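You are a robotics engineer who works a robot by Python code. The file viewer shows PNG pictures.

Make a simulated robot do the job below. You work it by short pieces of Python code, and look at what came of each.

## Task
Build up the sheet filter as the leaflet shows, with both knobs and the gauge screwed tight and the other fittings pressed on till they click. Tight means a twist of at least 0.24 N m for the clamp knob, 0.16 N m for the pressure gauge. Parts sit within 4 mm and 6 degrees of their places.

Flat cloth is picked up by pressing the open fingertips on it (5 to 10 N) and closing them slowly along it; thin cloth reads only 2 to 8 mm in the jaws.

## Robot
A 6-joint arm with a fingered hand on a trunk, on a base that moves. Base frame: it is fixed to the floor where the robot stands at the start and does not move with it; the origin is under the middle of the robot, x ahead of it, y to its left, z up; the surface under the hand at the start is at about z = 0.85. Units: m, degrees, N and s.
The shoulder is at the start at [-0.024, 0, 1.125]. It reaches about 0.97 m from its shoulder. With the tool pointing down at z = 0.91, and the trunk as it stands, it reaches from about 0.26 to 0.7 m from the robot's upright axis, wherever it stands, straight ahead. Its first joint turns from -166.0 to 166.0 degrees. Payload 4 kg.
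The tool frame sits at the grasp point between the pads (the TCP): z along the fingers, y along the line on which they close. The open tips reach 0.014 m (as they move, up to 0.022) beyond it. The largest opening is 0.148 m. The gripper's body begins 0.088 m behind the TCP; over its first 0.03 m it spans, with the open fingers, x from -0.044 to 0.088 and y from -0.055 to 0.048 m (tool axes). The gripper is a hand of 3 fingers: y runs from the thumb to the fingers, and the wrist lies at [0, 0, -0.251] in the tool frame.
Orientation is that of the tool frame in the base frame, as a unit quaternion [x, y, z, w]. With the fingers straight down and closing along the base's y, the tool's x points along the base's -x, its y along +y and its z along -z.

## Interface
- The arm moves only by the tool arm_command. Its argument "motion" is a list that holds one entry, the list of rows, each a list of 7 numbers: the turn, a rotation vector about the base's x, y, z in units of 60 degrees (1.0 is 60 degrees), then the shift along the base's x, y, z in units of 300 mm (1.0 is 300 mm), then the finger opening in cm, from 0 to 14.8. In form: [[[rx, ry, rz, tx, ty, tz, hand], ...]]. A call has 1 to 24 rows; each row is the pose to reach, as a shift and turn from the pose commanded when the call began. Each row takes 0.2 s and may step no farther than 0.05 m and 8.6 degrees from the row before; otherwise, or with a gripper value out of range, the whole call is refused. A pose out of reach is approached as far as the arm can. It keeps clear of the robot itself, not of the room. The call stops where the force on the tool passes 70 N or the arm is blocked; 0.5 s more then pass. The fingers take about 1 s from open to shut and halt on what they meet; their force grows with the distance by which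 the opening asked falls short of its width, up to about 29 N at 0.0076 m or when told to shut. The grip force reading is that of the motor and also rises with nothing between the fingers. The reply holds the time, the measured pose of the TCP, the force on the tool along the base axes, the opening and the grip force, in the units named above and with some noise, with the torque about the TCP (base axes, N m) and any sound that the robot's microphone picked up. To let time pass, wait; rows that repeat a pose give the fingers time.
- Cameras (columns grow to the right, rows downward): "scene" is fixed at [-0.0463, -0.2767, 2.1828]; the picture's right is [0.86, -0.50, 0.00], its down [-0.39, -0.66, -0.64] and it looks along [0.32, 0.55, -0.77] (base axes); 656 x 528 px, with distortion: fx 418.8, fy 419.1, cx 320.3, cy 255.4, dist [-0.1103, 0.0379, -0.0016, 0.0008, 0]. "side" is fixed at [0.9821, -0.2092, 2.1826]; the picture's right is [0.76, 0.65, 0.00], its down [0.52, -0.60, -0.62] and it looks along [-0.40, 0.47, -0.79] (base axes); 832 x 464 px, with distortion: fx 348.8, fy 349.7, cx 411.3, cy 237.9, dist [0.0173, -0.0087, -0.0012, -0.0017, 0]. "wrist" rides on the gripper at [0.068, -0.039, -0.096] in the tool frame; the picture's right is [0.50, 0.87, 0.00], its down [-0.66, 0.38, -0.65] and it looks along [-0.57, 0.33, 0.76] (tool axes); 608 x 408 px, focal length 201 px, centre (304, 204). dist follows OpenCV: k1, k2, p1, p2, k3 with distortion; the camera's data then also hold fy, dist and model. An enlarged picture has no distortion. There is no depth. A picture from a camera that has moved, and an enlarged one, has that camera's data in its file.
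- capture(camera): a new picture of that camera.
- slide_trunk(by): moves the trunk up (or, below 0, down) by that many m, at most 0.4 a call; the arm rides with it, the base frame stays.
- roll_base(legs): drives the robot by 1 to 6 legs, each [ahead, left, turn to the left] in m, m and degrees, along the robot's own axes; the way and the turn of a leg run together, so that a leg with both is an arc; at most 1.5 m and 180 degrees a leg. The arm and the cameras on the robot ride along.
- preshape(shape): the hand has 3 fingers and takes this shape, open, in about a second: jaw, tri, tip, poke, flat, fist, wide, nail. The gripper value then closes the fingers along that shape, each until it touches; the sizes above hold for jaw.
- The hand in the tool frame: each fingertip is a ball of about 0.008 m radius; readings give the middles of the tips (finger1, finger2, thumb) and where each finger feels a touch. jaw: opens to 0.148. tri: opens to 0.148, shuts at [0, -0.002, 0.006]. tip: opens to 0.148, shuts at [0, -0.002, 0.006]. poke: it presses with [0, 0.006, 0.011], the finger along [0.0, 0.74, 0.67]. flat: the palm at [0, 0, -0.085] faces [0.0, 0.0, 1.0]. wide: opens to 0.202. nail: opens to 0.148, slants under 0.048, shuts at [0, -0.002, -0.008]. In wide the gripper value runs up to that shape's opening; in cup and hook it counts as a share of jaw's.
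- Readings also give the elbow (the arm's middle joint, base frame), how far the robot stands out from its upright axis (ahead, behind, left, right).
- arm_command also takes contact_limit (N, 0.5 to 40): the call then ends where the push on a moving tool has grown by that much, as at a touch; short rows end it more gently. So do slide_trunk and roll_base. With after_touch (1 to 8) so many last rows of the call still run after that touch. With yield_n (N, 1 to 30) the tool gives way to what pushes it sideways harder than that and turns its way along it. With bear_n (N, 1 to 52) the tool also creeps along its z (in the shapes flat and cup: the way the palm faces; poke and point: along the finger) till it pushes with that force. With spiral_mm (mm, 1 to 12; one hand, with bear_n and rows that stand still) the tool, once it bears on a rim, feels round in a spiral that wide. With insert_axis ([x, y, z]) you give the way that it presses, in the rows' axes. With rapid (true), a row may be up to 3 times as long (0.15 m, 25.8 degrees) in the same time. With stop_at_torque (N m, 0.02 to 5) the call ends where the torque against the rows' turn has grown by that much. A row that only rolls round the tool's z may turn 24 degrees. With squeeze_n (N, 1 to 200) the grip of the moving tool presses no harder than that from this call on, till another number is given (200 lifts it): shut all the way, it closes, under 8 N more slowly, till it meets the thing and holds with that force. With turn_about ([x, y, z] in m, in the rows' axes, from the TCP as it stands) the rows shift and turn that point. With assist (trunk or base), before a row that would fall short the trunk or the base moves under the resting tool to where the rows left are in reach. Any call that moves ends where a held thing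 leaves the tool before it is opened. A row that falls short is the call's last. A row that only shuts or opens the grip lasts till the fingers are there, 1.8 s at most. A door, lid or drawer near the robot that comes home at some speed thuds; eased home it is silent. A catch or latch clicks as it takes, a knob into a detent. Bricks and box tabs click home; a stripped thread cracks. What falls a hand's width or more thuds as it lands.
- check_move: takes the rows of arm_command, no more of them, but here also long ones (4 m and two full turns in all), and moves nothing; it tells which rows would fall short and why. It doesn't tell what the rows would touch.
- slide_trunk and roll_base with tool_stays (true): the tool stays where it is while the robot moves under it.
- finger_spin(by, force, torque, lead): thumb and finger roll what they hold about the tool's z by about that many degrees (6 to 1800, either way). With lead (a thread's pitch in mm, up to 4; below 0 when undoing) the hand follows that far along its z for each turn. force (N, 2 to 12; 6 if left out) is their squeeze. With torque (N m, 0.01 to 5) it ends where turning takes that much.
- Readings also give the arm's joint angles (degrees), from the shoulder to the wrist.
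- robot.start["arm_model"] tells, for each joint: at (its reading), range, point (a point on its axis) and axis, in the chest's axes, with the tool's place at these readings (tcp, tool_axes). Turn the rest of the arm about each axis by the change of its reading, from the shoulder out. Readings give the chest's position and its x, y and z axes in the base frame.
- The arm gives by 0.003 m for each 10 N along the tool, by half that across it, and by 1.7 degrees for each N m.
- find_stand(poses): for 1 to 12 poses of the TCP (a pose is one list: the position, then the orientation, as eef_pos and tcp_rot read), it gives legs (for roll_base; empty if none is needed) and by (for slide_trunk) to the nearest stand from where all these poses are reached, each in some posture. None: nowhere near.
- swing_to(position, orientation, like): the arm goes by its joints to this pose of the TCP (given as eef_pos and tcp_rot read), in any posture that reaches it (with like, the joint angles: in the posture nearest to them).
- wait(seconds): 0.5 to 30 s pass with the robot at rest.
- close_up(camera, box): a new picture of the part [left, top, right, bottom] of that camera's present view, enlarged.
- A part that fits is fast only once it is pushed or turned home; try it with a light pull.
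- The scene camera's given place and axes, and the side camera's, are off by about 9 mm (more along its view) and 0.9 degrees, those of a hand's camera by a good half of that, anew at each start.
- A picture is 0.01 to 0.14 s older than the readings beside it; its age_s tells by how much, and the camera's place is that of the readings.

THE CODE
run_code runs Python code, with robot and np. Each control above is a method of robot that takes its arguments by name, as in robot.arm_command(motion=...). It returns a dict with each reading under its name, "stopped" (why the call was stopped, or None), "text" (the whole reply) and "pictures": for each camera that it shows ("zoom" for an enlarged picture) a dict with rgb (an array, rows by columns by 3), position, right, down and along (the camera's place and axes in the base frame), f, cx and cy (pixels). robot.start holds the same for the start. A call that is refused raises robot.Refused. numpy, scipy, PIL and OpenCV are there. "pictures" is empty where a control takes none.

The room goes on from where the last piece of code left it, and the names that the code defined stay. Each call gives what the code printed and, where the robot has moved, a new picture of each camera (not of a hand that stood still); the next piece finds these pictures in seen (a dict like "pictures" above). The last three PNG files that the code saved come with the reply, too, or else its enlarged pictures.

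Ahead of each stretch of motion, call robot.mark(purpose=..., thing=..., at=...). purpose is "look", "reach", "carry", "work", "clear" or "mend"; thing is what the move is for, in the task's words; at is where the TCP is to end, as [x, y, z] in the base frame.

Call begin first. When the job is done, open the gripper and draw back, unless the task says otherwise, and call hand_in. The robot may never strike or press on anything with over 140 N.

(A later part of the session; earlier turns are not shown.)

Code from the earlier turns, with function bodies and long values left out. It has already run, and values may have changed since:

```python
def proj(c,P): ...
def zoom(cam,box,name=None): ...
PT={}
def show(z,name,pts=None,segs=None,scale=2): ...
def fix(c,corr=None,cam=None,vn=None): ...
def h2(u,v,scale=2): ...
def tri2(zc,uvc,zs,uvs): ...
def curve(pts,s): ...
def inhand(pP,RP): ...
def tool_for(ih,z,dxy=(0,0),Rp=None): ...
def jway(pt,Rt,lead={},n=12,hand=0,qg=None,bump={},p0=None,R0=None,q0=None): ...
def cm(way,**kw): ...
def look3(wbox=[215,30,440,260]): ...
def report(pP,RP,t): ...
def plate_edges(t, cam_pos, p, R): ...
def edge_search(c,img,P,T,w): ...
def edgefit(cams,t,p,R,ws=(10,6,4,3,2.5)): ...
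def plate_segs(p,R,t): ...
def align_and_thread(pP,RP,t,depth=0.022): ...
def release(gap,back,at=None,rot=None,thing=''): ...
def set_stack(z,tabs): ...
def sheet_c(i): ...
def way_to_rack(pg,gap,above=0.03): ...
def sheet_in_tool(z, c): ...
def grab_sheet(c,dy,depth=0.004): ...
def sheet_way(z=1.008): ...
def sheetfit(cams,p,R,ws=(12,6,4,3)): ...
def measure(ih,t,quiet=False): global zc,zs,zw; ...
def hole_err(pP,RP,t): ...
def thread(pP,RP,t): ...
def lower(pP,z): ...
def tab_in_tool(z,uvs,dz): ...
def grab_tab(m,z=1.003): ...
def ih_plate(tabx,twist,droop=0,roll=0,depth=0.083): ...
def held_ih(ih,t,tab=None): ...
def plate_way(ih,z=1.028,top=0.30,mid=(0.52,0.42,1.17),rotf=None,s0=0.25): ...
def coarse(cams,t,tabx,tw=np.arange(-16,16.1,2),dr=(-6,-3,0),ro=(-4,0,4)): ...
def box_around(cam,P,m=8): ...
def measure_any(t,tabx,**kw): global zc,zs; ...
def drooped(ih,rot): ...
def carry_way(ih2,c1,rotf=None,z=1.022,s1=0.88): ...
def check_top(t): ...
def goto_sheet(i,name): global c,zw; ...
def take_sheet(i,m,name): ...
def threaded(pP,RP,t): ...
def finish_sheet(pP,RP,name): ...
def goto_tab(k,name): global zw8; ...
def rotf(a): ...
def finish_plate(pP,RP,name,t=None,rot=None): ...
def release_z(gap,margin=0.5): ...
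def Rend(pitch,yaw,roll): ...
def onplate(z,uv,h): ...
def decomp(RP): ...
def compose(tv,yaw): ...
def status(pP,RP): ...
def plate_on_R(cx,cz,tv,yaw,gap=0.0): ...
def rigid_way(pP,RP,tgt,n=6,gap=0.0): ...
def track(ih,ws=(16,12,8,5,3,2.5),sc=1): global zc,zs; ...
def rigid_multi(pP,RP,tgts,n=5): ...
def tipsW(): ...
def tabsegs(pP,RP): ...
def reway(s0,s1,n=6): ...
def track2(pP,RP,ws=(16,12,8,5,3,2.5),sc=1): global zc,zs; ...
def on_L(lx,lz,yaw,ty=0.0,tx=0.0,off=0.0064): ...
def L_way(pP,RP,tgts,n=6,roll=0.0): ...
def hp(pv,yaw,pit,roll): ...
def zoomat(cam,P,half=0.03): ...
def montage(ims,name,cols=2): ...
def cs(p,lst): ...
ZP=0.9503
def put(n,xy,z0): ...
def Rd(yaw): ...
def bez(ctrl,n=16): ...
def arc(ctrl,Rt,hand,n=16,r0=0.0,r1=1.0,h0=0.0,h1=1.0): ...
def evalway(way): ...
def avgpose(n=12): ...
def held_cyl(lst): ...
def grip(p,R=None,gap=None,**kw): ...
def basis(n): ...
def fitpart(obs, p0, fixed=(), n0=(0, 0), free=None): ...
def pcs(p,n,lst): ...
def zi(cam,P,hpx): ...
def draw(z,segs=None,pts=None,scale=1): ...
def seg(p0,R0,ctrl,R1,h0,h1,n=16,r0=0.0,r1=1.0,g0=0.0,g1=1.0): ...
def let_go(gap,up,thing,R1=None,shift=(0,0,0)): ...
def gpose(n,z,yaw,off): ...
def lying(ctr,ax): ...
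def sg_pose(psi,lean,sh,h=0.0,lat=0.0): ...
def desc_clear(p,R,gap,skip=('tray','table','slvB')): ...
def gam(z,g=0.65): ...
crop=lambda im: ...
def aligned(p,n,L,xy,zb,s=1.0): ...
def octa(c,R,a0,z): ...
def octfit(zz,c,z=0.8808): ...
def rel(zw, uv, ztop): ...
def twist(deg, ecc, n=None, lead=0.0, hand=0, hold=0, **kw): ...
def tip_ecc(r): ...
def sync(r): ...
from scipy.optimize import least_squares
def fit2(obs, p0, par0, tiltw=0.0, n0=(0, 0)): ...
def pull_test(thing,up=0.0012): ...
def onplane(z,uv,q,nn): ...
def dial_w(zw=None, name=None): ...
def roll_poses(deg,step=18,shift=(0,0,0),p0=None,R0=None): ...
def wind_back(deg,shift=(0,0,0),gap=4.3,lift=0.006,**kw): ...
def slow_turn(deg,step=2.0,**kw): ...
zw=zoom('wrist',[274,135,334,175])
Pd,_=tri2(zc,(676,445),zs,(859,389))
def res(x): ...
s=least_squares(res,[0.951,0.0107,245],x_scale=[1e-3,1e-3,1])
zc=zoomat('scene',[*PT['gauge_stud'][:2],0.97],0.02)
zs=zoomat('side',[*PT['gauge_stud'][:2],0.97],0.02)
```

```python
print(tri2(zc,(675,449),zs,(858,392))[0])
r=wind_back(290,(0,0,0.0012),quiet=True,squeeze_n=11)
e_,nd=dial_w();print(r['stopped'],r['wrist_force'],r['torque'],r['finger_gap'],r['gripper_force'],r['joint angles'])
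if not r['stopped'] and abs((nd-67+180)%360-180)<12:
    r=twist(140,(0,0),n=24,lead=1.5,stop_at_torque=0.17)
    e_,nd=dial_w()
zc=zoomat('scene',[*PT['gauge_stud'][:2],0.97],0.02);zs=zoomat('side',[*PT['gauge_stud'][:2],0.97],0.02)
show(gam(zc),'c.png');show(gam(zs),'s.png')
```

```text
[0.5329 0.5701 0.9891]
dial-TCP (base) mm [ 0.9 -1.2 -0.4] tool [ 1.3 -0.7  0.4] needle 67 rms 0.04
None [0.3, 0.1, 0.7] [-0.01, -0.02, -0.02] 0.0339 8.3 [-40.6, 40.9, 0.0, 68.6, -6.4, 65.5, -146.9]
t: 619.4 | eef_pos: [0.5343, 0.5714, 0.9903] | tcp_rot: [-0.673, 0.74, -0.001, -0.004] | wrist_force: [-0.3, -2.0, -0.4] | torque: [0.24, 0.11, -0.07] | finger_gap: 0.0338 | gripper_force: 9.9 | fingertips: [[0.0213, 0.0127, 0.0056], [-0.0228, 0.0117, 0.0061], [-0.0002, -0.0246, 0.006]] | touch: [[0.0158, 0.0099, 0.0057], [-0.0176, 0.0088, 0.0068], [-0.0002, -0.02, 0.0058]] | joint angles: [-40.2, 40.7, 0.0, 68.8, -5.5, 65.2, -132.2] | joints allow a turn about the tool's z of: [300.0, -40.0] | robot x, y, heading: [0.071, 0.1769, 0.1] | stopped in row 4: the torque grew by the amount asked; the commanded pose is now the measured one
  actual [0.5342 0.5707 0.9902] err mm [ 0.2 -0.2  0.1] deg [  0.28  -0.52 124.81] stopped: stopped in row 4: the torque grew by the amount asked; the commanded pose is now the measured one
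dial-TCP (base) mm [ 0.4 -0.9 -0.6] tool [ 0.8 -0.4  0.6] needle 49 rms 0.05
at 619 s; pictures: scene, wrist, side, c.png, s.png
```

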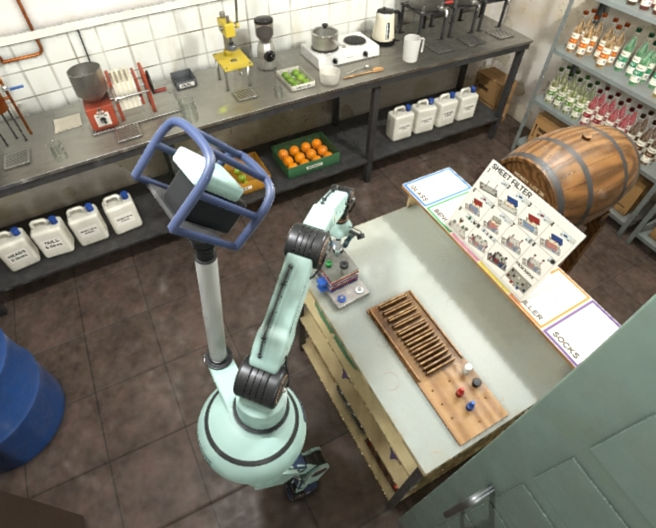

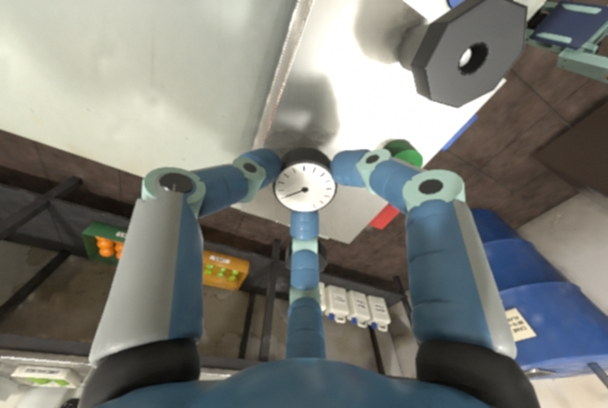

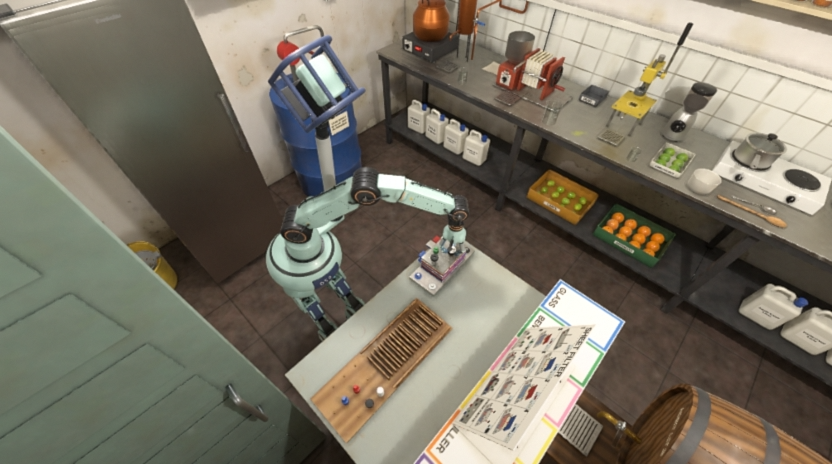

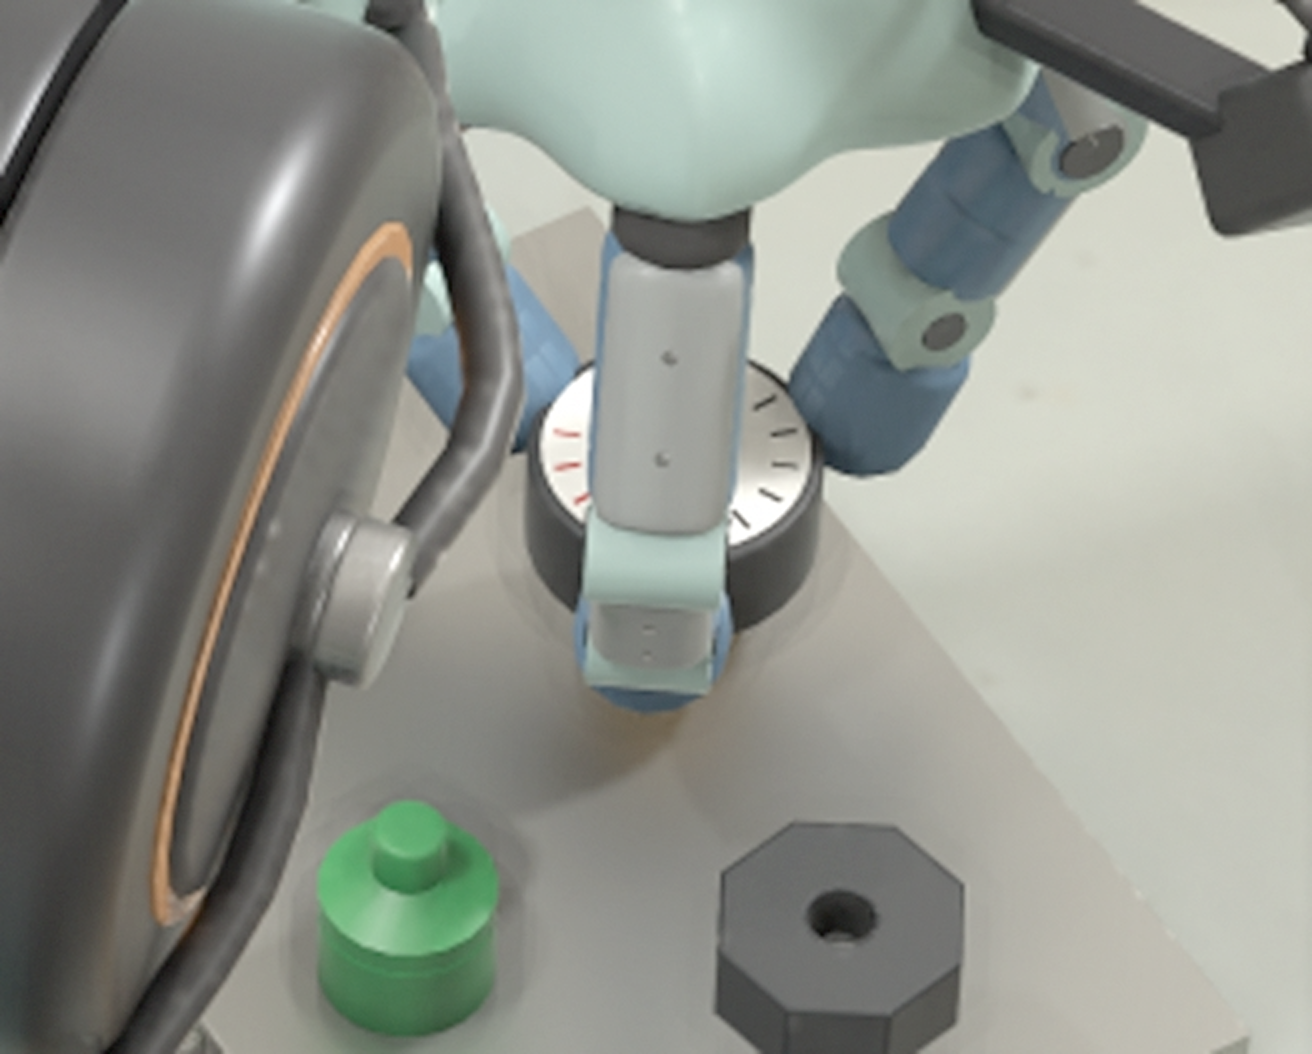

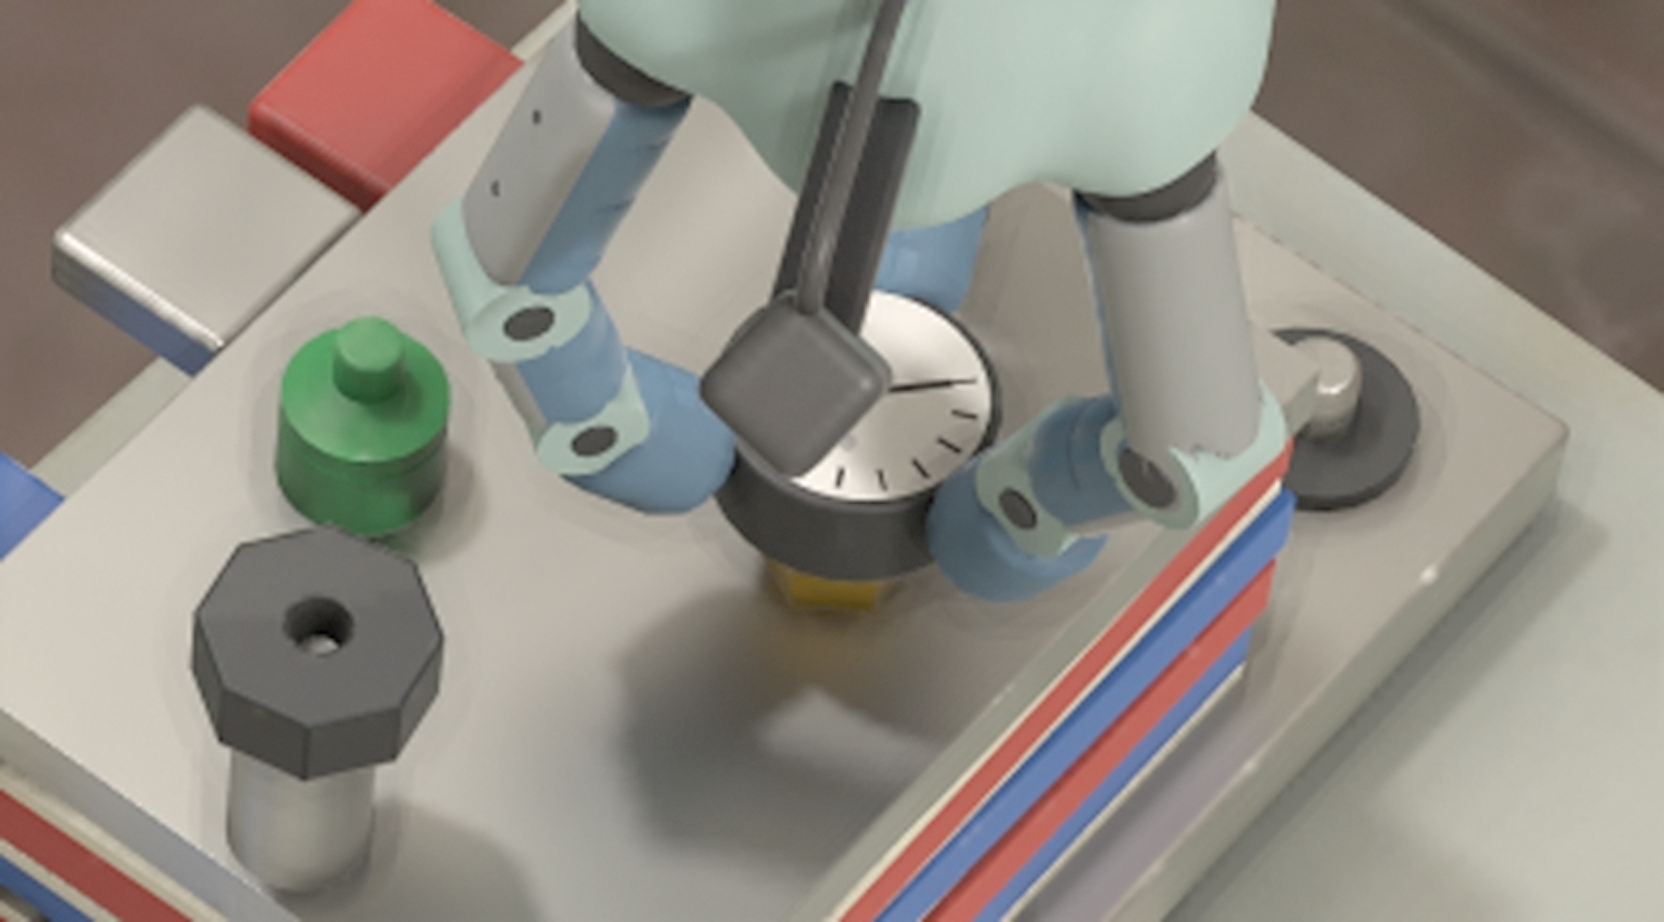

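```python
r=slow_turn(16,3.2,stop_at_torque=0.45)
e_,nd=dial_w()
t=r['torque']
if not r['stopped'] and np.hypot(t[0],t[1])<0.1 and t[2]<0.12:
    r=twist(84,(0,0),n=15,lead=1.5,stop_at_torque=0.13)
    e_,nd=dial_w()
zc=zoomat('scene',[*PT['gauge_stud'][:2],0.97],0.02);zs=zoomat('side',[*PT['gauge_stud'][:2],0.97],0.02)
show(gam(zc),'c.png');show(gam(zs),'s.png')
```

```text
t: 620.7 | eef_pos: [0.534, 0.5724, 0.99] | tcp_rot: [-0.564, 0.826, -0.004, -0.006] | wrist_force: [-0.3, -0.1, 0.3] | torque: [-0.06, -0.02, 0.06] | finger_gap: 0.0339 | gripper_force: 7.8 | fingertips: [[0.0214, 0.0117, 0.0063], [-0.0212, 0.0126, 0.005], [-0.0002, -0.0246, 0.006]] | touch: [[0.0168, 0.0088, 0.0058], [-0.0169, 0.0086, 0.0068], [0.0001, -0.0199, 0.0052]] | joint angles: [-40.4, 40.9, 0.0, 68.6, -5.8, 65.5, -116.0] | joints allow a turn about the tool's z of: [280.0, -50.0] | robot x, y, heading: [0.071, 0.1769, 0.1]
  actual [0.5334 0.5722 0.9915] err mm [-0.8  1.5  1.3] deg [-0.24  0.02  0.08] stopped: None
dial-TCP (base) mm [ 0.2 -1.9 -0.6] tool [ 1.7 -0.9  0.6] needle 36 rms 0.03
t: 624.0 | eef_pos: [0.5348, 0.5729, 0.989] | tcp_rot: [0.131, 0.991, -0.001, -0.008] | wrist_force: [1.1, 0.1, 0.2] | torque: [-0.01, 0.02, 0.02] | finger_gap: 0.034 | gripper_force: 8.4 | fingertips: [[0.0215, 0.0122, 0.0055], [-0.0222, 0.0121, 0.0057], [-0.0002, -0.0258, 0.0063]] | touch: [[0.0157, 0.0094, 0.0061], [-0.0171, 0.0096, 0.0061], [-0.0001, -0.0214, 0.0062]] | joint angles: [-40.1, 41.1, 0.0, 68.2, -4.8, 65.7, -33.0] | joints allow a turn about the tool's z of: [200.0, -140.0] | robot x, y, heading: [0.071, 0.1769, 0.1]
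  actual [0.5342 0.5726 0.9899] err mm [0.  1.9 0.1] deg [-0.29  0.47  0.23] stopped: None
dial-TCP (base) mm [-1.5 -1.  -0.4] tool [ 1.1 -1.4  0.5] needle 311 rms 0.01
at 624 s; pictures: scene, wrist, side, c.png, s.png
```

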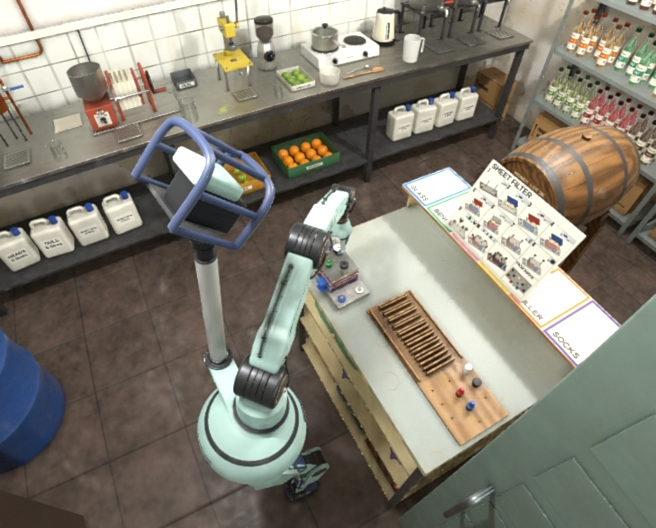

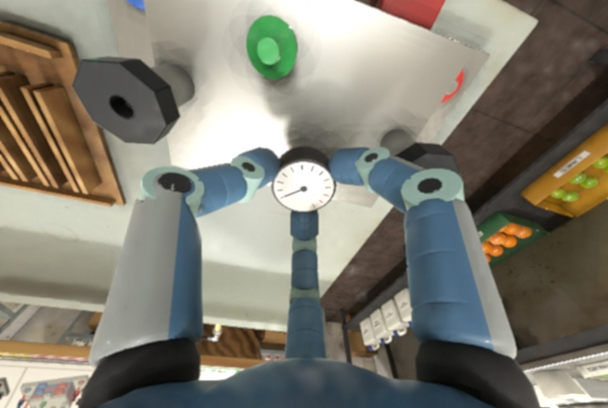

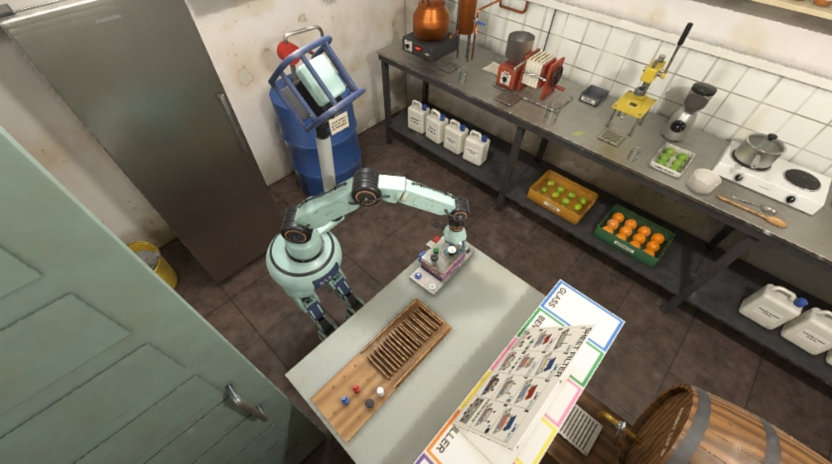

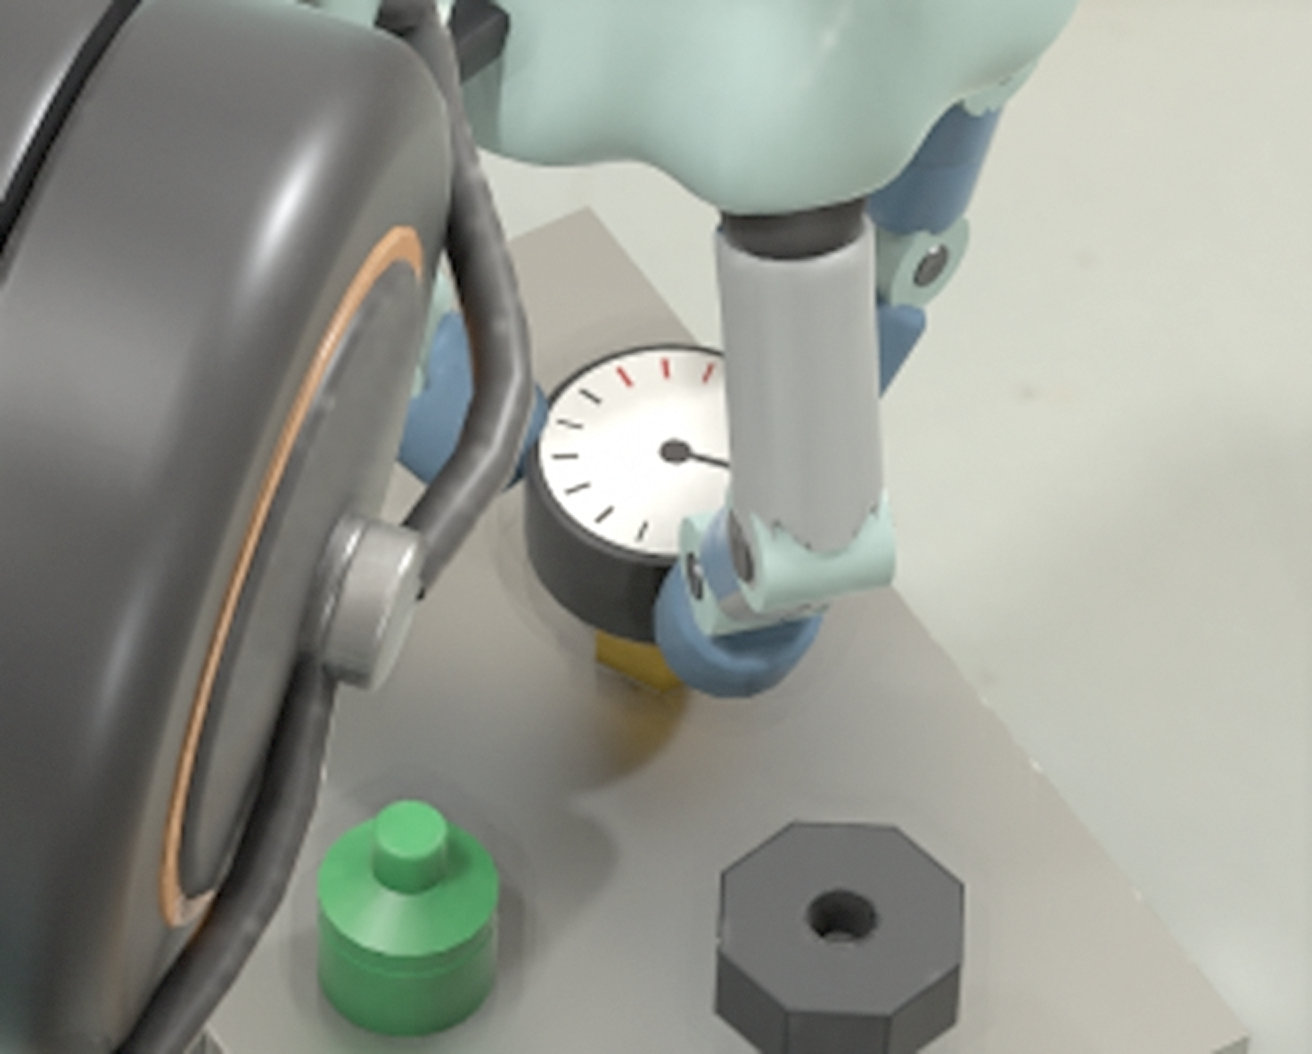

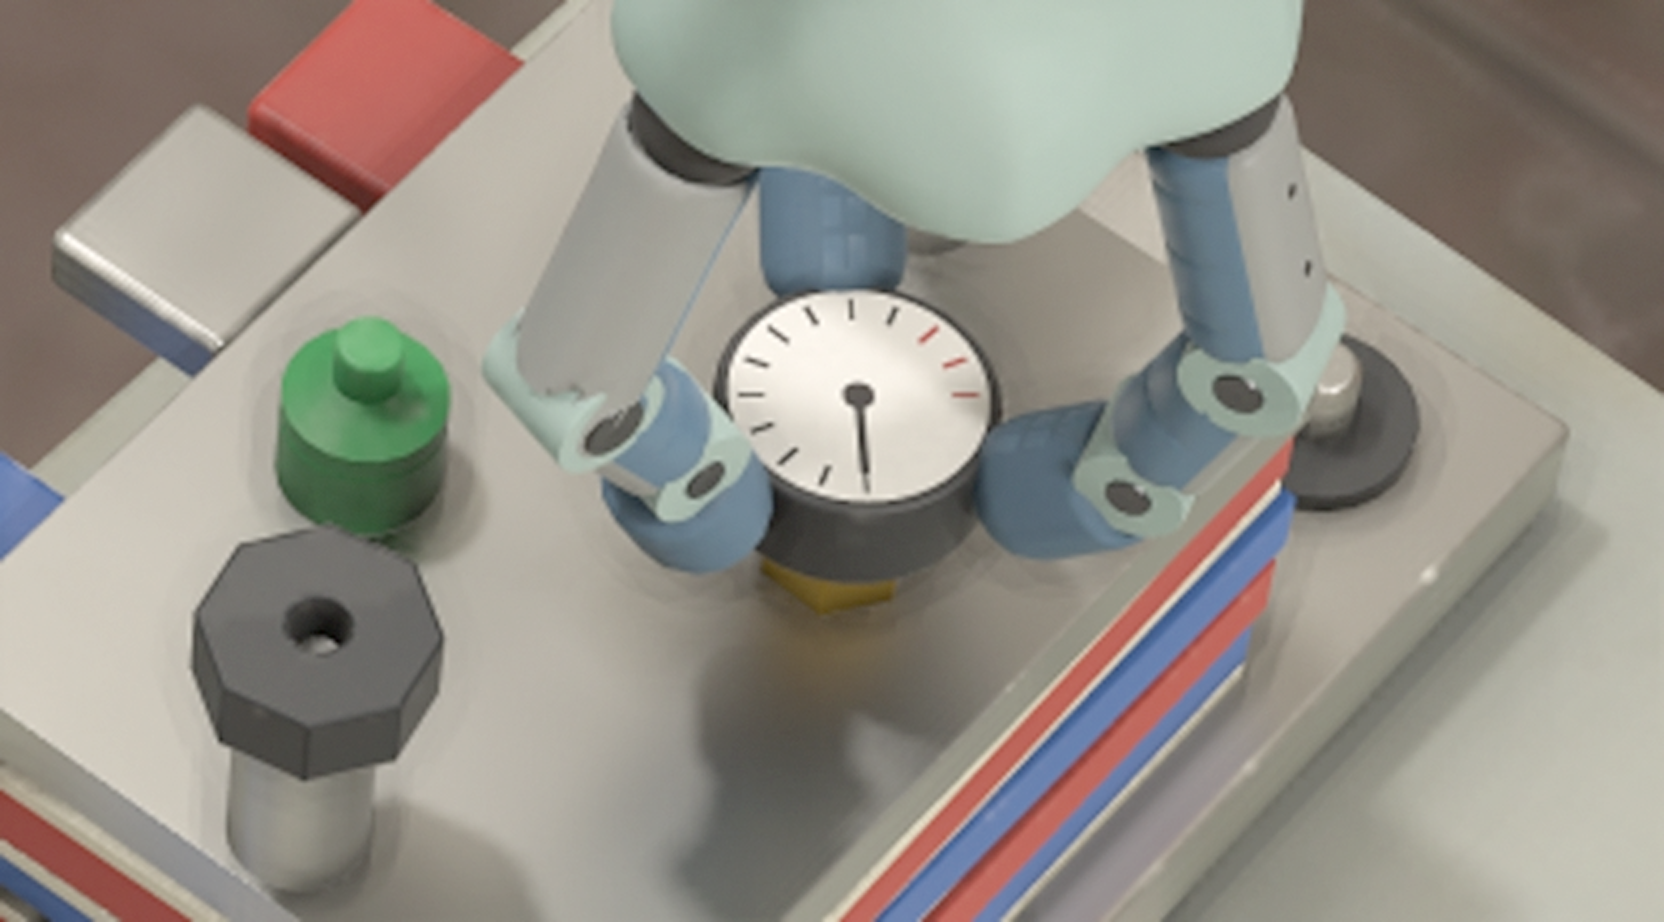

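```python
print(tri2(zc,(675,452),zs,(858,395))[0])
r=wind_back(84,(-0.0003,-0.0008,0),gap=4.05,lift=0.0,quiet=True,squeeze_n=12)
e_,nd=dial_w();print(r['stopped'],r['wrist_force'],r['torque'],r['finger_gap'],r['gripper_force'],r['joint angles'])
if not r['stopped'] and abs((nd-311+180)%360-180)<12:
    r=twist(88,(0,0),n=22,lead=1.0,stop_at_torque=0.2)
    e_,nd=dial_w()
zc=zoomat('scene',[*PT['gauge_stud'][:2],0.97],0.02);zs=zoomat('side',[*PT['gauge_stud'][:2],0.97],0.02)
show(gam(zc),'c.png');show(gam(zs),'s.png')
```

```text
[0.533  0.5701 0.9884]
dial-TCP (base) mm [-0.3 -0.6 -0.3] tool [0.7 0.  0.3] needle 311 rms 0.01
None [0.7, 0.9, 0.2] [0.04, -0.08, -0.01] 0.0327 8.1 [-40.1, 40.6, 0.0, 69.2, -5.3, 64.9, -116.5]
t: 632.5 | eef_pos: [0.5348, 0.5725, 0.9884] | tcp_rot: [0.164, 0.986, 0.0, -0.002] | wrist_force: [-1.1, 0.2, 0.2] | torque: [0.02, 0.0, 0.09] | finger_gap: 0.0327 | gripper_force: 12.1 | fingertips: [[0.0215, 0.0122, 0.0055], [-0.0214, 0.013, 0.0057], [0.0003, -0.025, 0.006]] | touch: [[0.0169, 0.0099, 0.0059], [-0.0167, 0.0101, 0.0068], [-0.0013, -0.0193, 0.0059]] | joint angles: [-40.1, 40.4, 0.0, 69.6, -5.1, 64.3, -29.0] | joints allow a turn about the tool's z of: [200.0, -140.0] | robot x, y, heading: [0.071, 0.1769, 0.1]
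  actual [0.5327 0.5723 0.99  ] err mm [-1.2  2.4  0.4] deg [-0.09  0.45  0.65] stopped: None
dial-TCP (base) mm [-0.8  0.3 -0.6] tool [0.8 0.  0.6] needle 226 rms 0.03
at 633 s; pictures: scene, wrist, side, c.png, s.png
```

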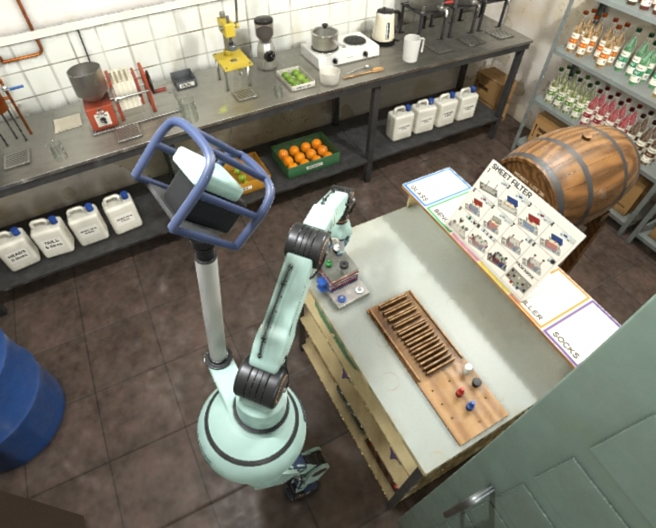

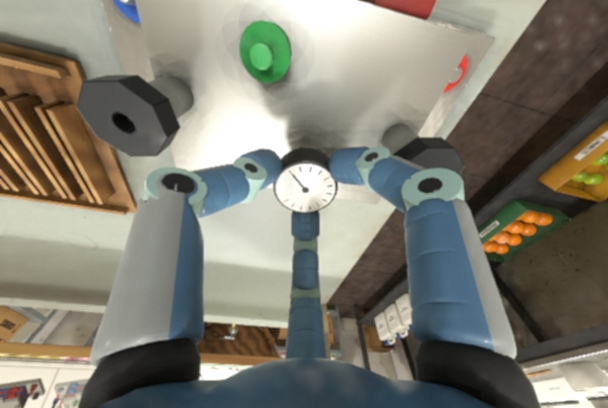

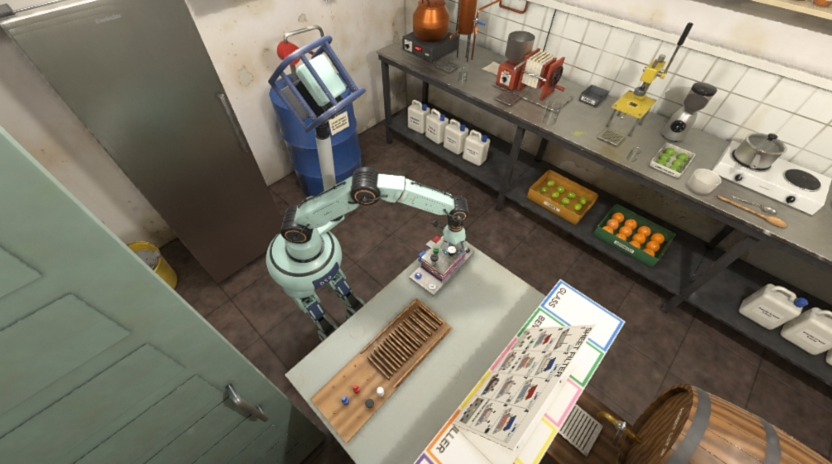

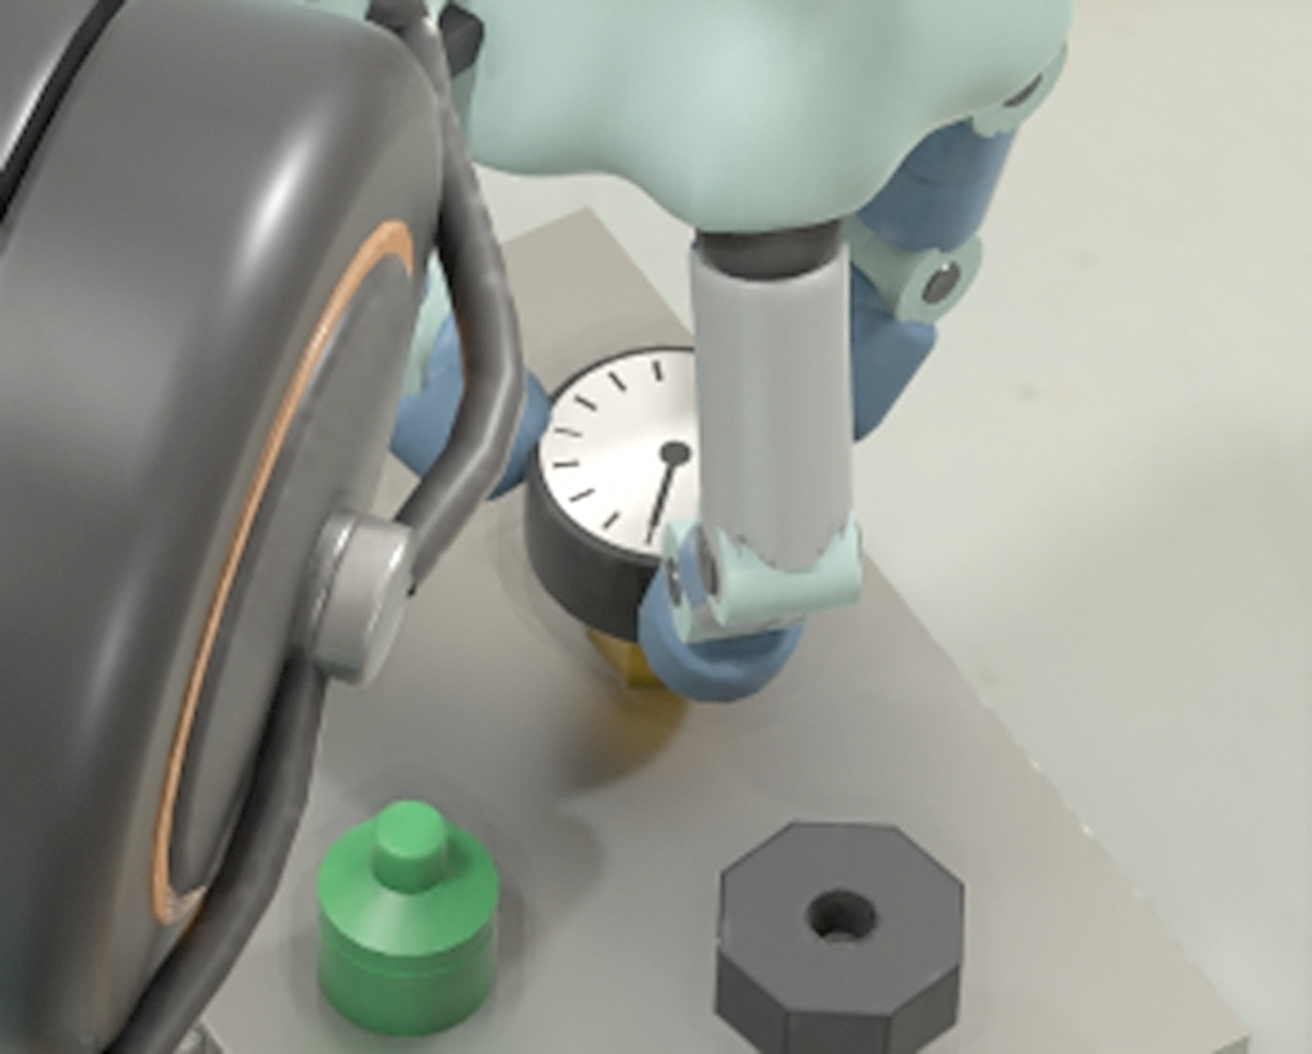

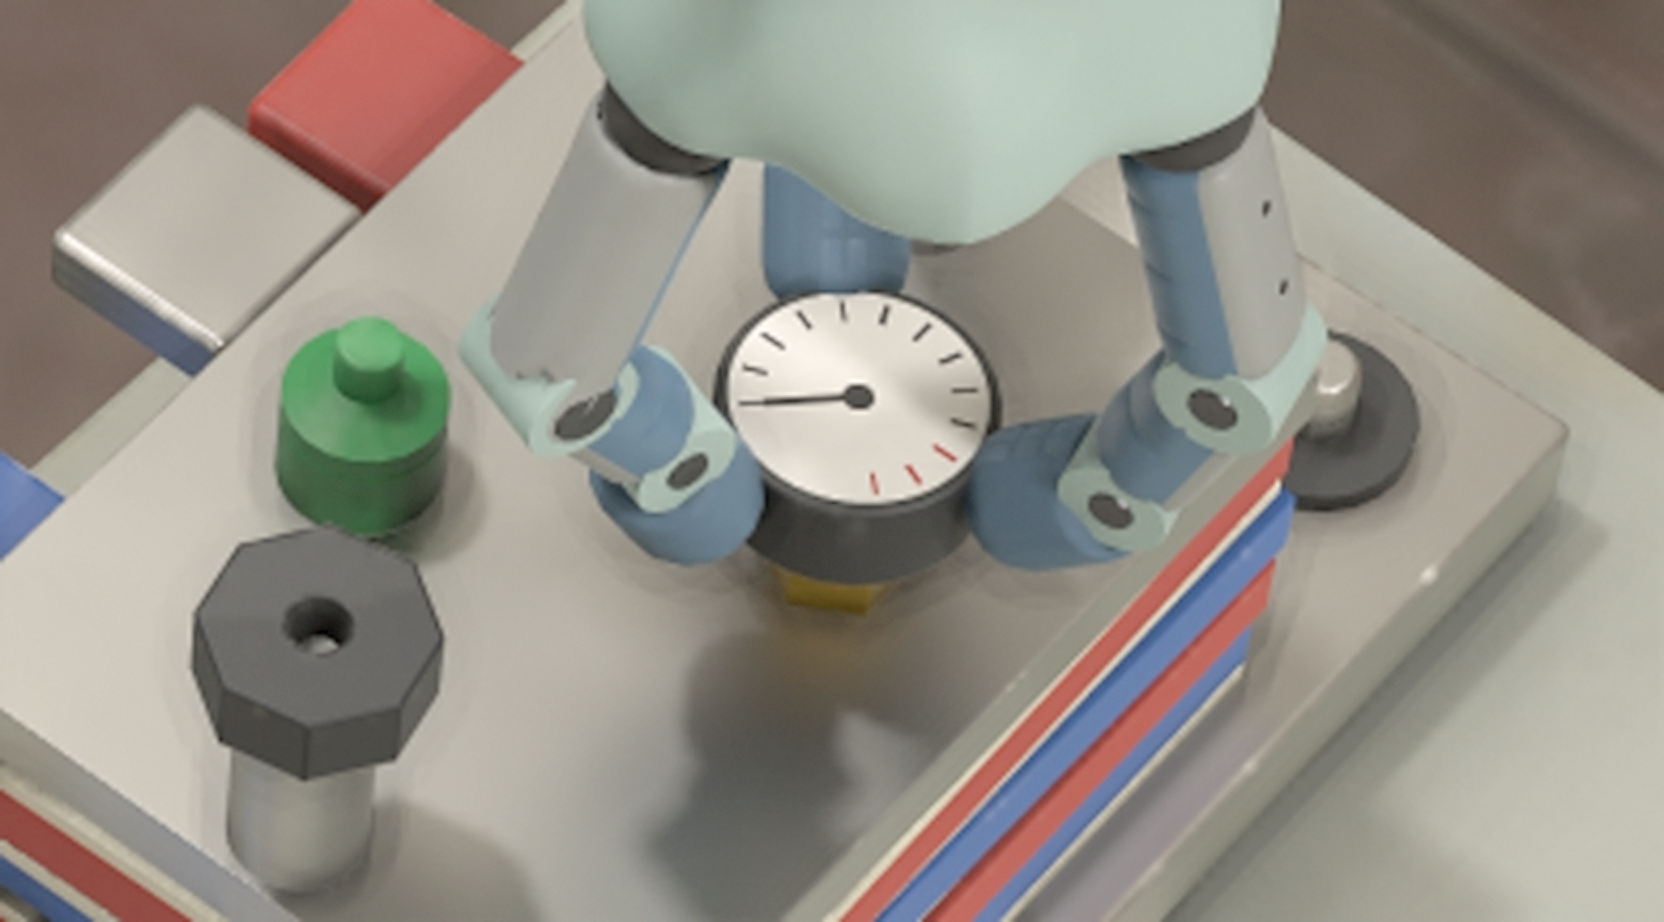

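```python
r=wind_back(84,(0,0,0),gap=4.0,lift=0.0,quiet=True)
e_,nd=dial_w();print(r['stopped'],r['wrist_force'],r['torque'],r['finger_gap'],r['gripper_force'],r['joint angles'])
if not r['stopped'] and abs((nd-226+180)%360-180)<12:
    r=twist(78,(0,0),n=24,lead=0.5,stop_at_torque=0.21)
    e_,nd=dial_w()
zc=zoomat('scene',[*PT['gauge_stud'][:2],0.97],0.02);zs=zoomat('side',[*PT['gauge_stud'][:2],0.97],0.02)
show(gam(zc),'c.png');show(gam(zs),'s.png')
```

```text
dial-TCP (base) mm [ 0.  -0.8 -1.3] tool [ 0.7 -0.4  1.3] needle 226 rms 0.02
None [0.1, 0.2, -0.4] [-0.01, -0.01, 0.02] 0.0336 8.4 [-40.2, 40.3, 0.0, 69.7, -5.6, 64.4, -112.4]
t: 637.9 | eef_pos: [0.535, 0.5728, 0.9913] | tcp_rot: [-0.413, 0.911, -0.001, 0.001] | wrist_force: [0.4, 0.8, 0.5] | torque: [0.0, -0.02, 0.17] | finger_gap: 0.0341 | gripper_force: 12.2 | fingertips: [[0.0221, 0.0105, 0.0046], [-0.021, 0.0135, 0.0061], [0.0003, -0.025, 0.006]] | touch: [[0.0171, 0.009, 0.0059], [-0.017, 0.01, 0.0061], [-0.0006, -0.0203, 0.006]] | joint angles: [-40.3, 40.3, 0.0, 69.8, -5.6, 64.1, -96.3] | joints allow a turn about the tool's z of: [260.0, -70.0] | robot x, y, heading: [0.071, 0.1769, 0.1] | stopped in row 6: the torque grew by the amount asked; the commanded pose is now the measured one
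  actual [0.5343 0.5713 0.9906] err mm [0.4 1.5 1.1] deg [-0.24  0.32 62.07] stopped: stopped in row 6: the torque grew by the amount asked; the commanded pose is now the measured one
dial-TCP (base) mm [-0.5 -1.2 -1.1] tool [ 1.2 -0.4  1.1] needle 213 rms 0.03
at 638 s; pictures: scene, wrist, side, c.png, s.png
```

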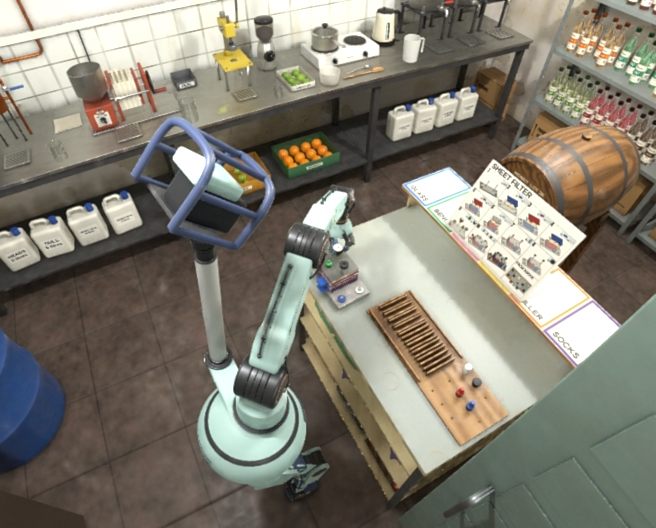

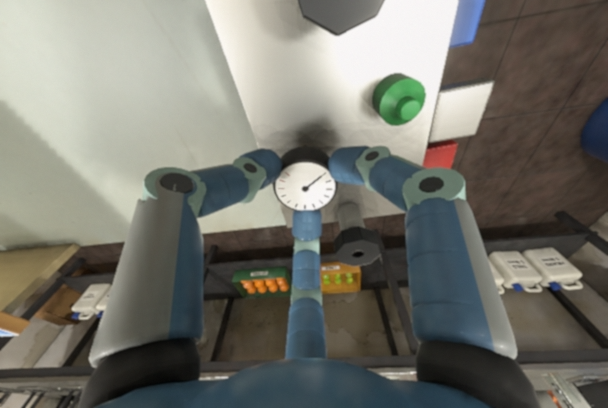

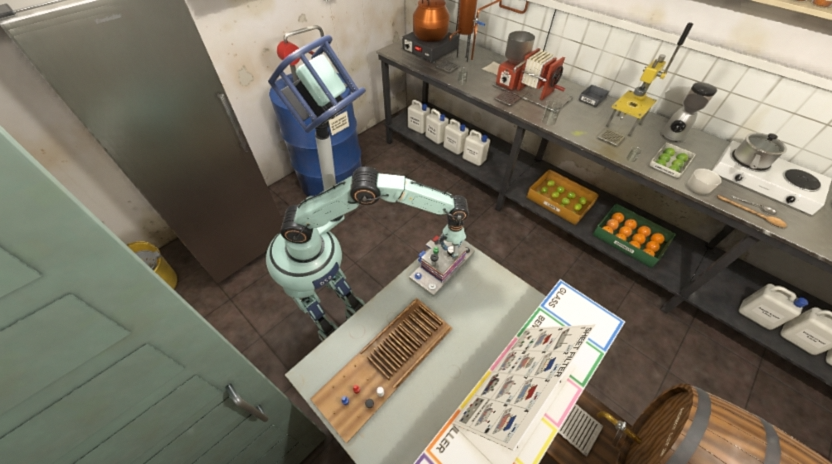

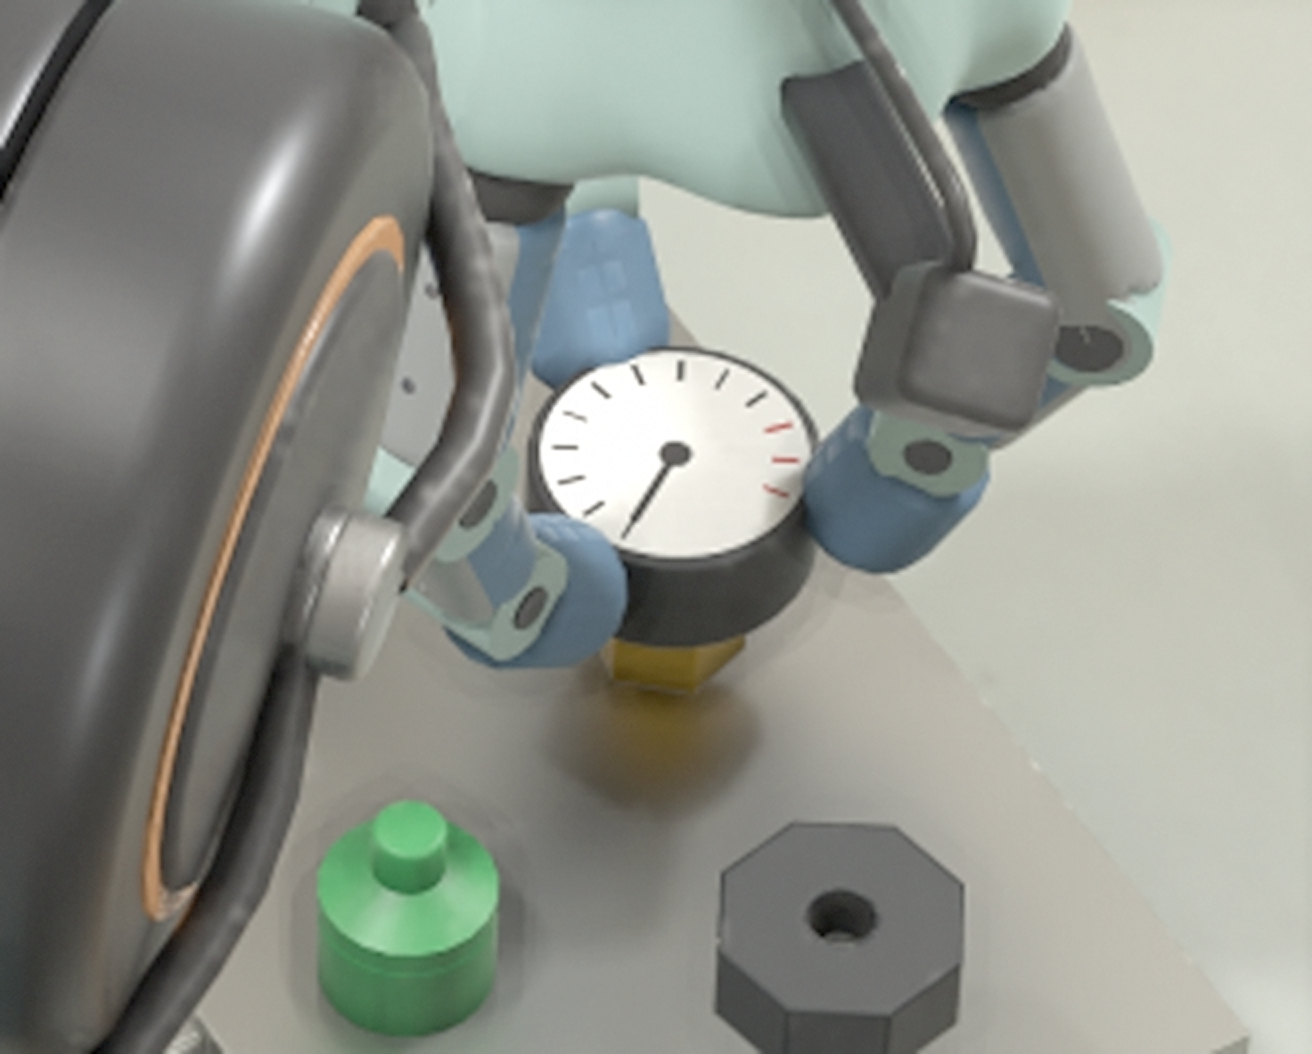

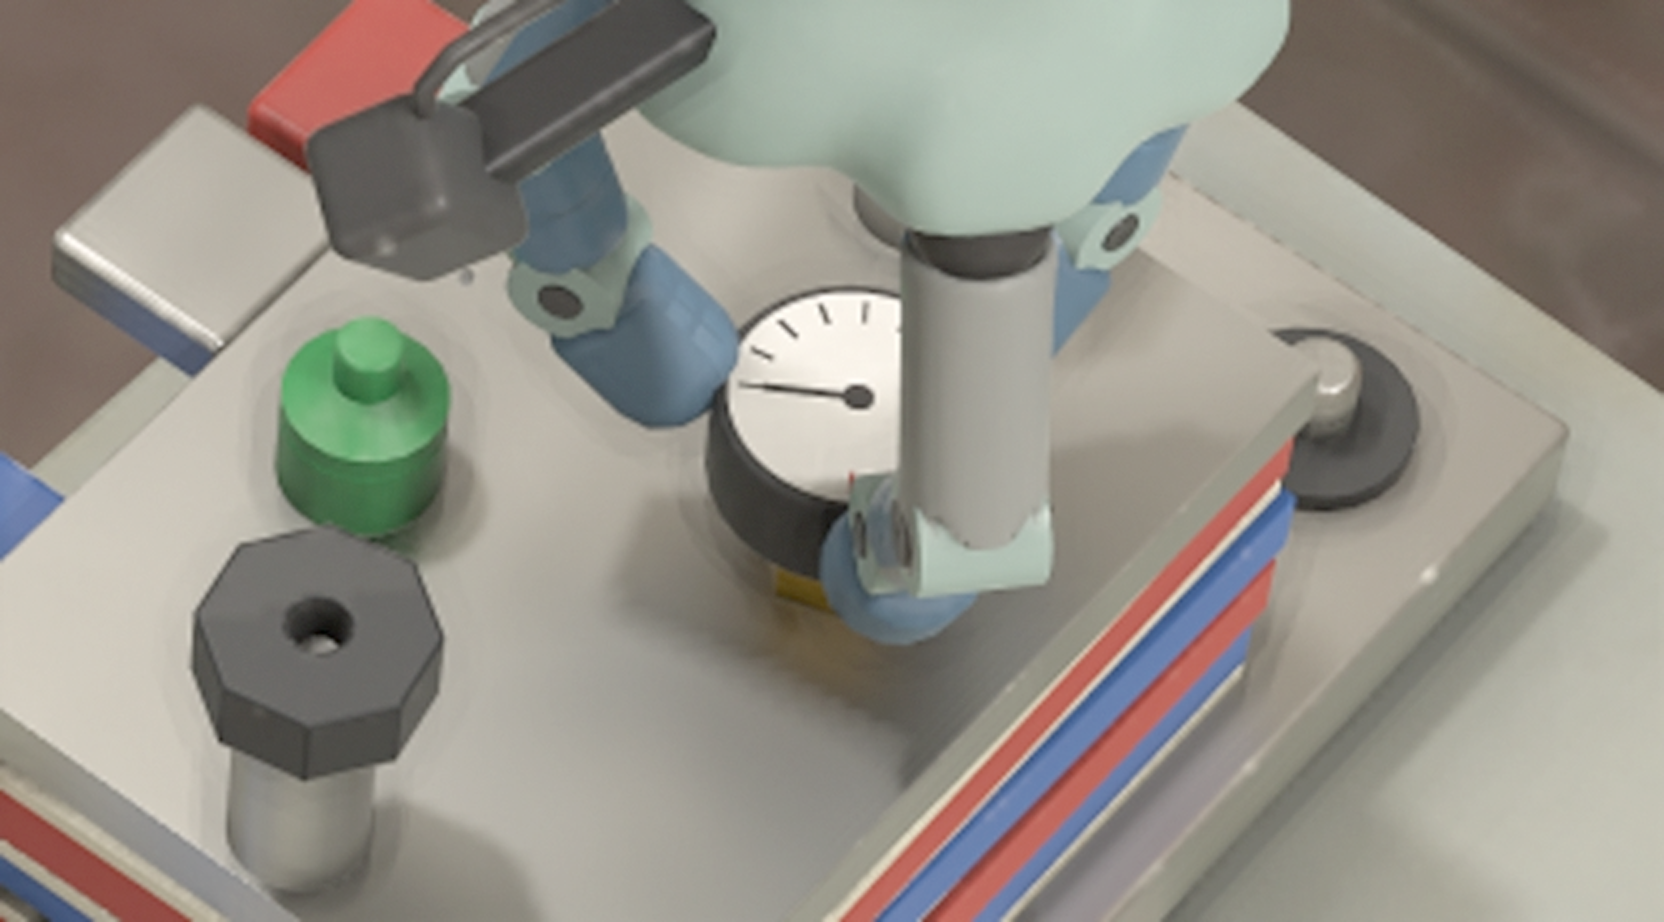

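```python
r=slow_turn(2.5,0.9,stop_at_torque=0.15)
e_,nd=dial_w()
```

```text
t: 639.1 | eef_pos: [0.5349, 0.5727, 0.9913] | tcp_rot: [-0.395, 0.919, -0.002, 0.002] | wrist_force: [-0.5, 0.7, -0.5] | torque: [0.0, 0.0, 0.2] | finger_gap: 0.034 | gripper_force: 11.6 | fingertips: [[0.0214, 0.0121, 0.0057], [-0.021, 0.0135, 0.0061], [0.0003, -0.025, 0.006]] | touch: [[0.0175, 0.0087, 0.0064], [-0.0174, 0.0106, 0.006], [-0.0002, -0.0205, 0.0066]] | joint angles: [-40.3, 40.2, 0.0, 69.8, -5.6, 64.1, -94.2] | joints allow a turn about the tool's z of: [260.0, -80.0] | robot x, y, heading: [0.071, 0.1769, 0.1]
  actual [0.532  0.5722 0.9913] err mm [-2.3  0.9  0.7] deg [ 0.14 -0.03  0.5 ] stopped: None
dial-TCP (base) mm [-0.5 -1.1 -1.1] tool [ 1.2 -0.4  1.1] needle 212 rms 0.03
at 639 s; pictures: scene, wrist, side, 924_zoom.png
```

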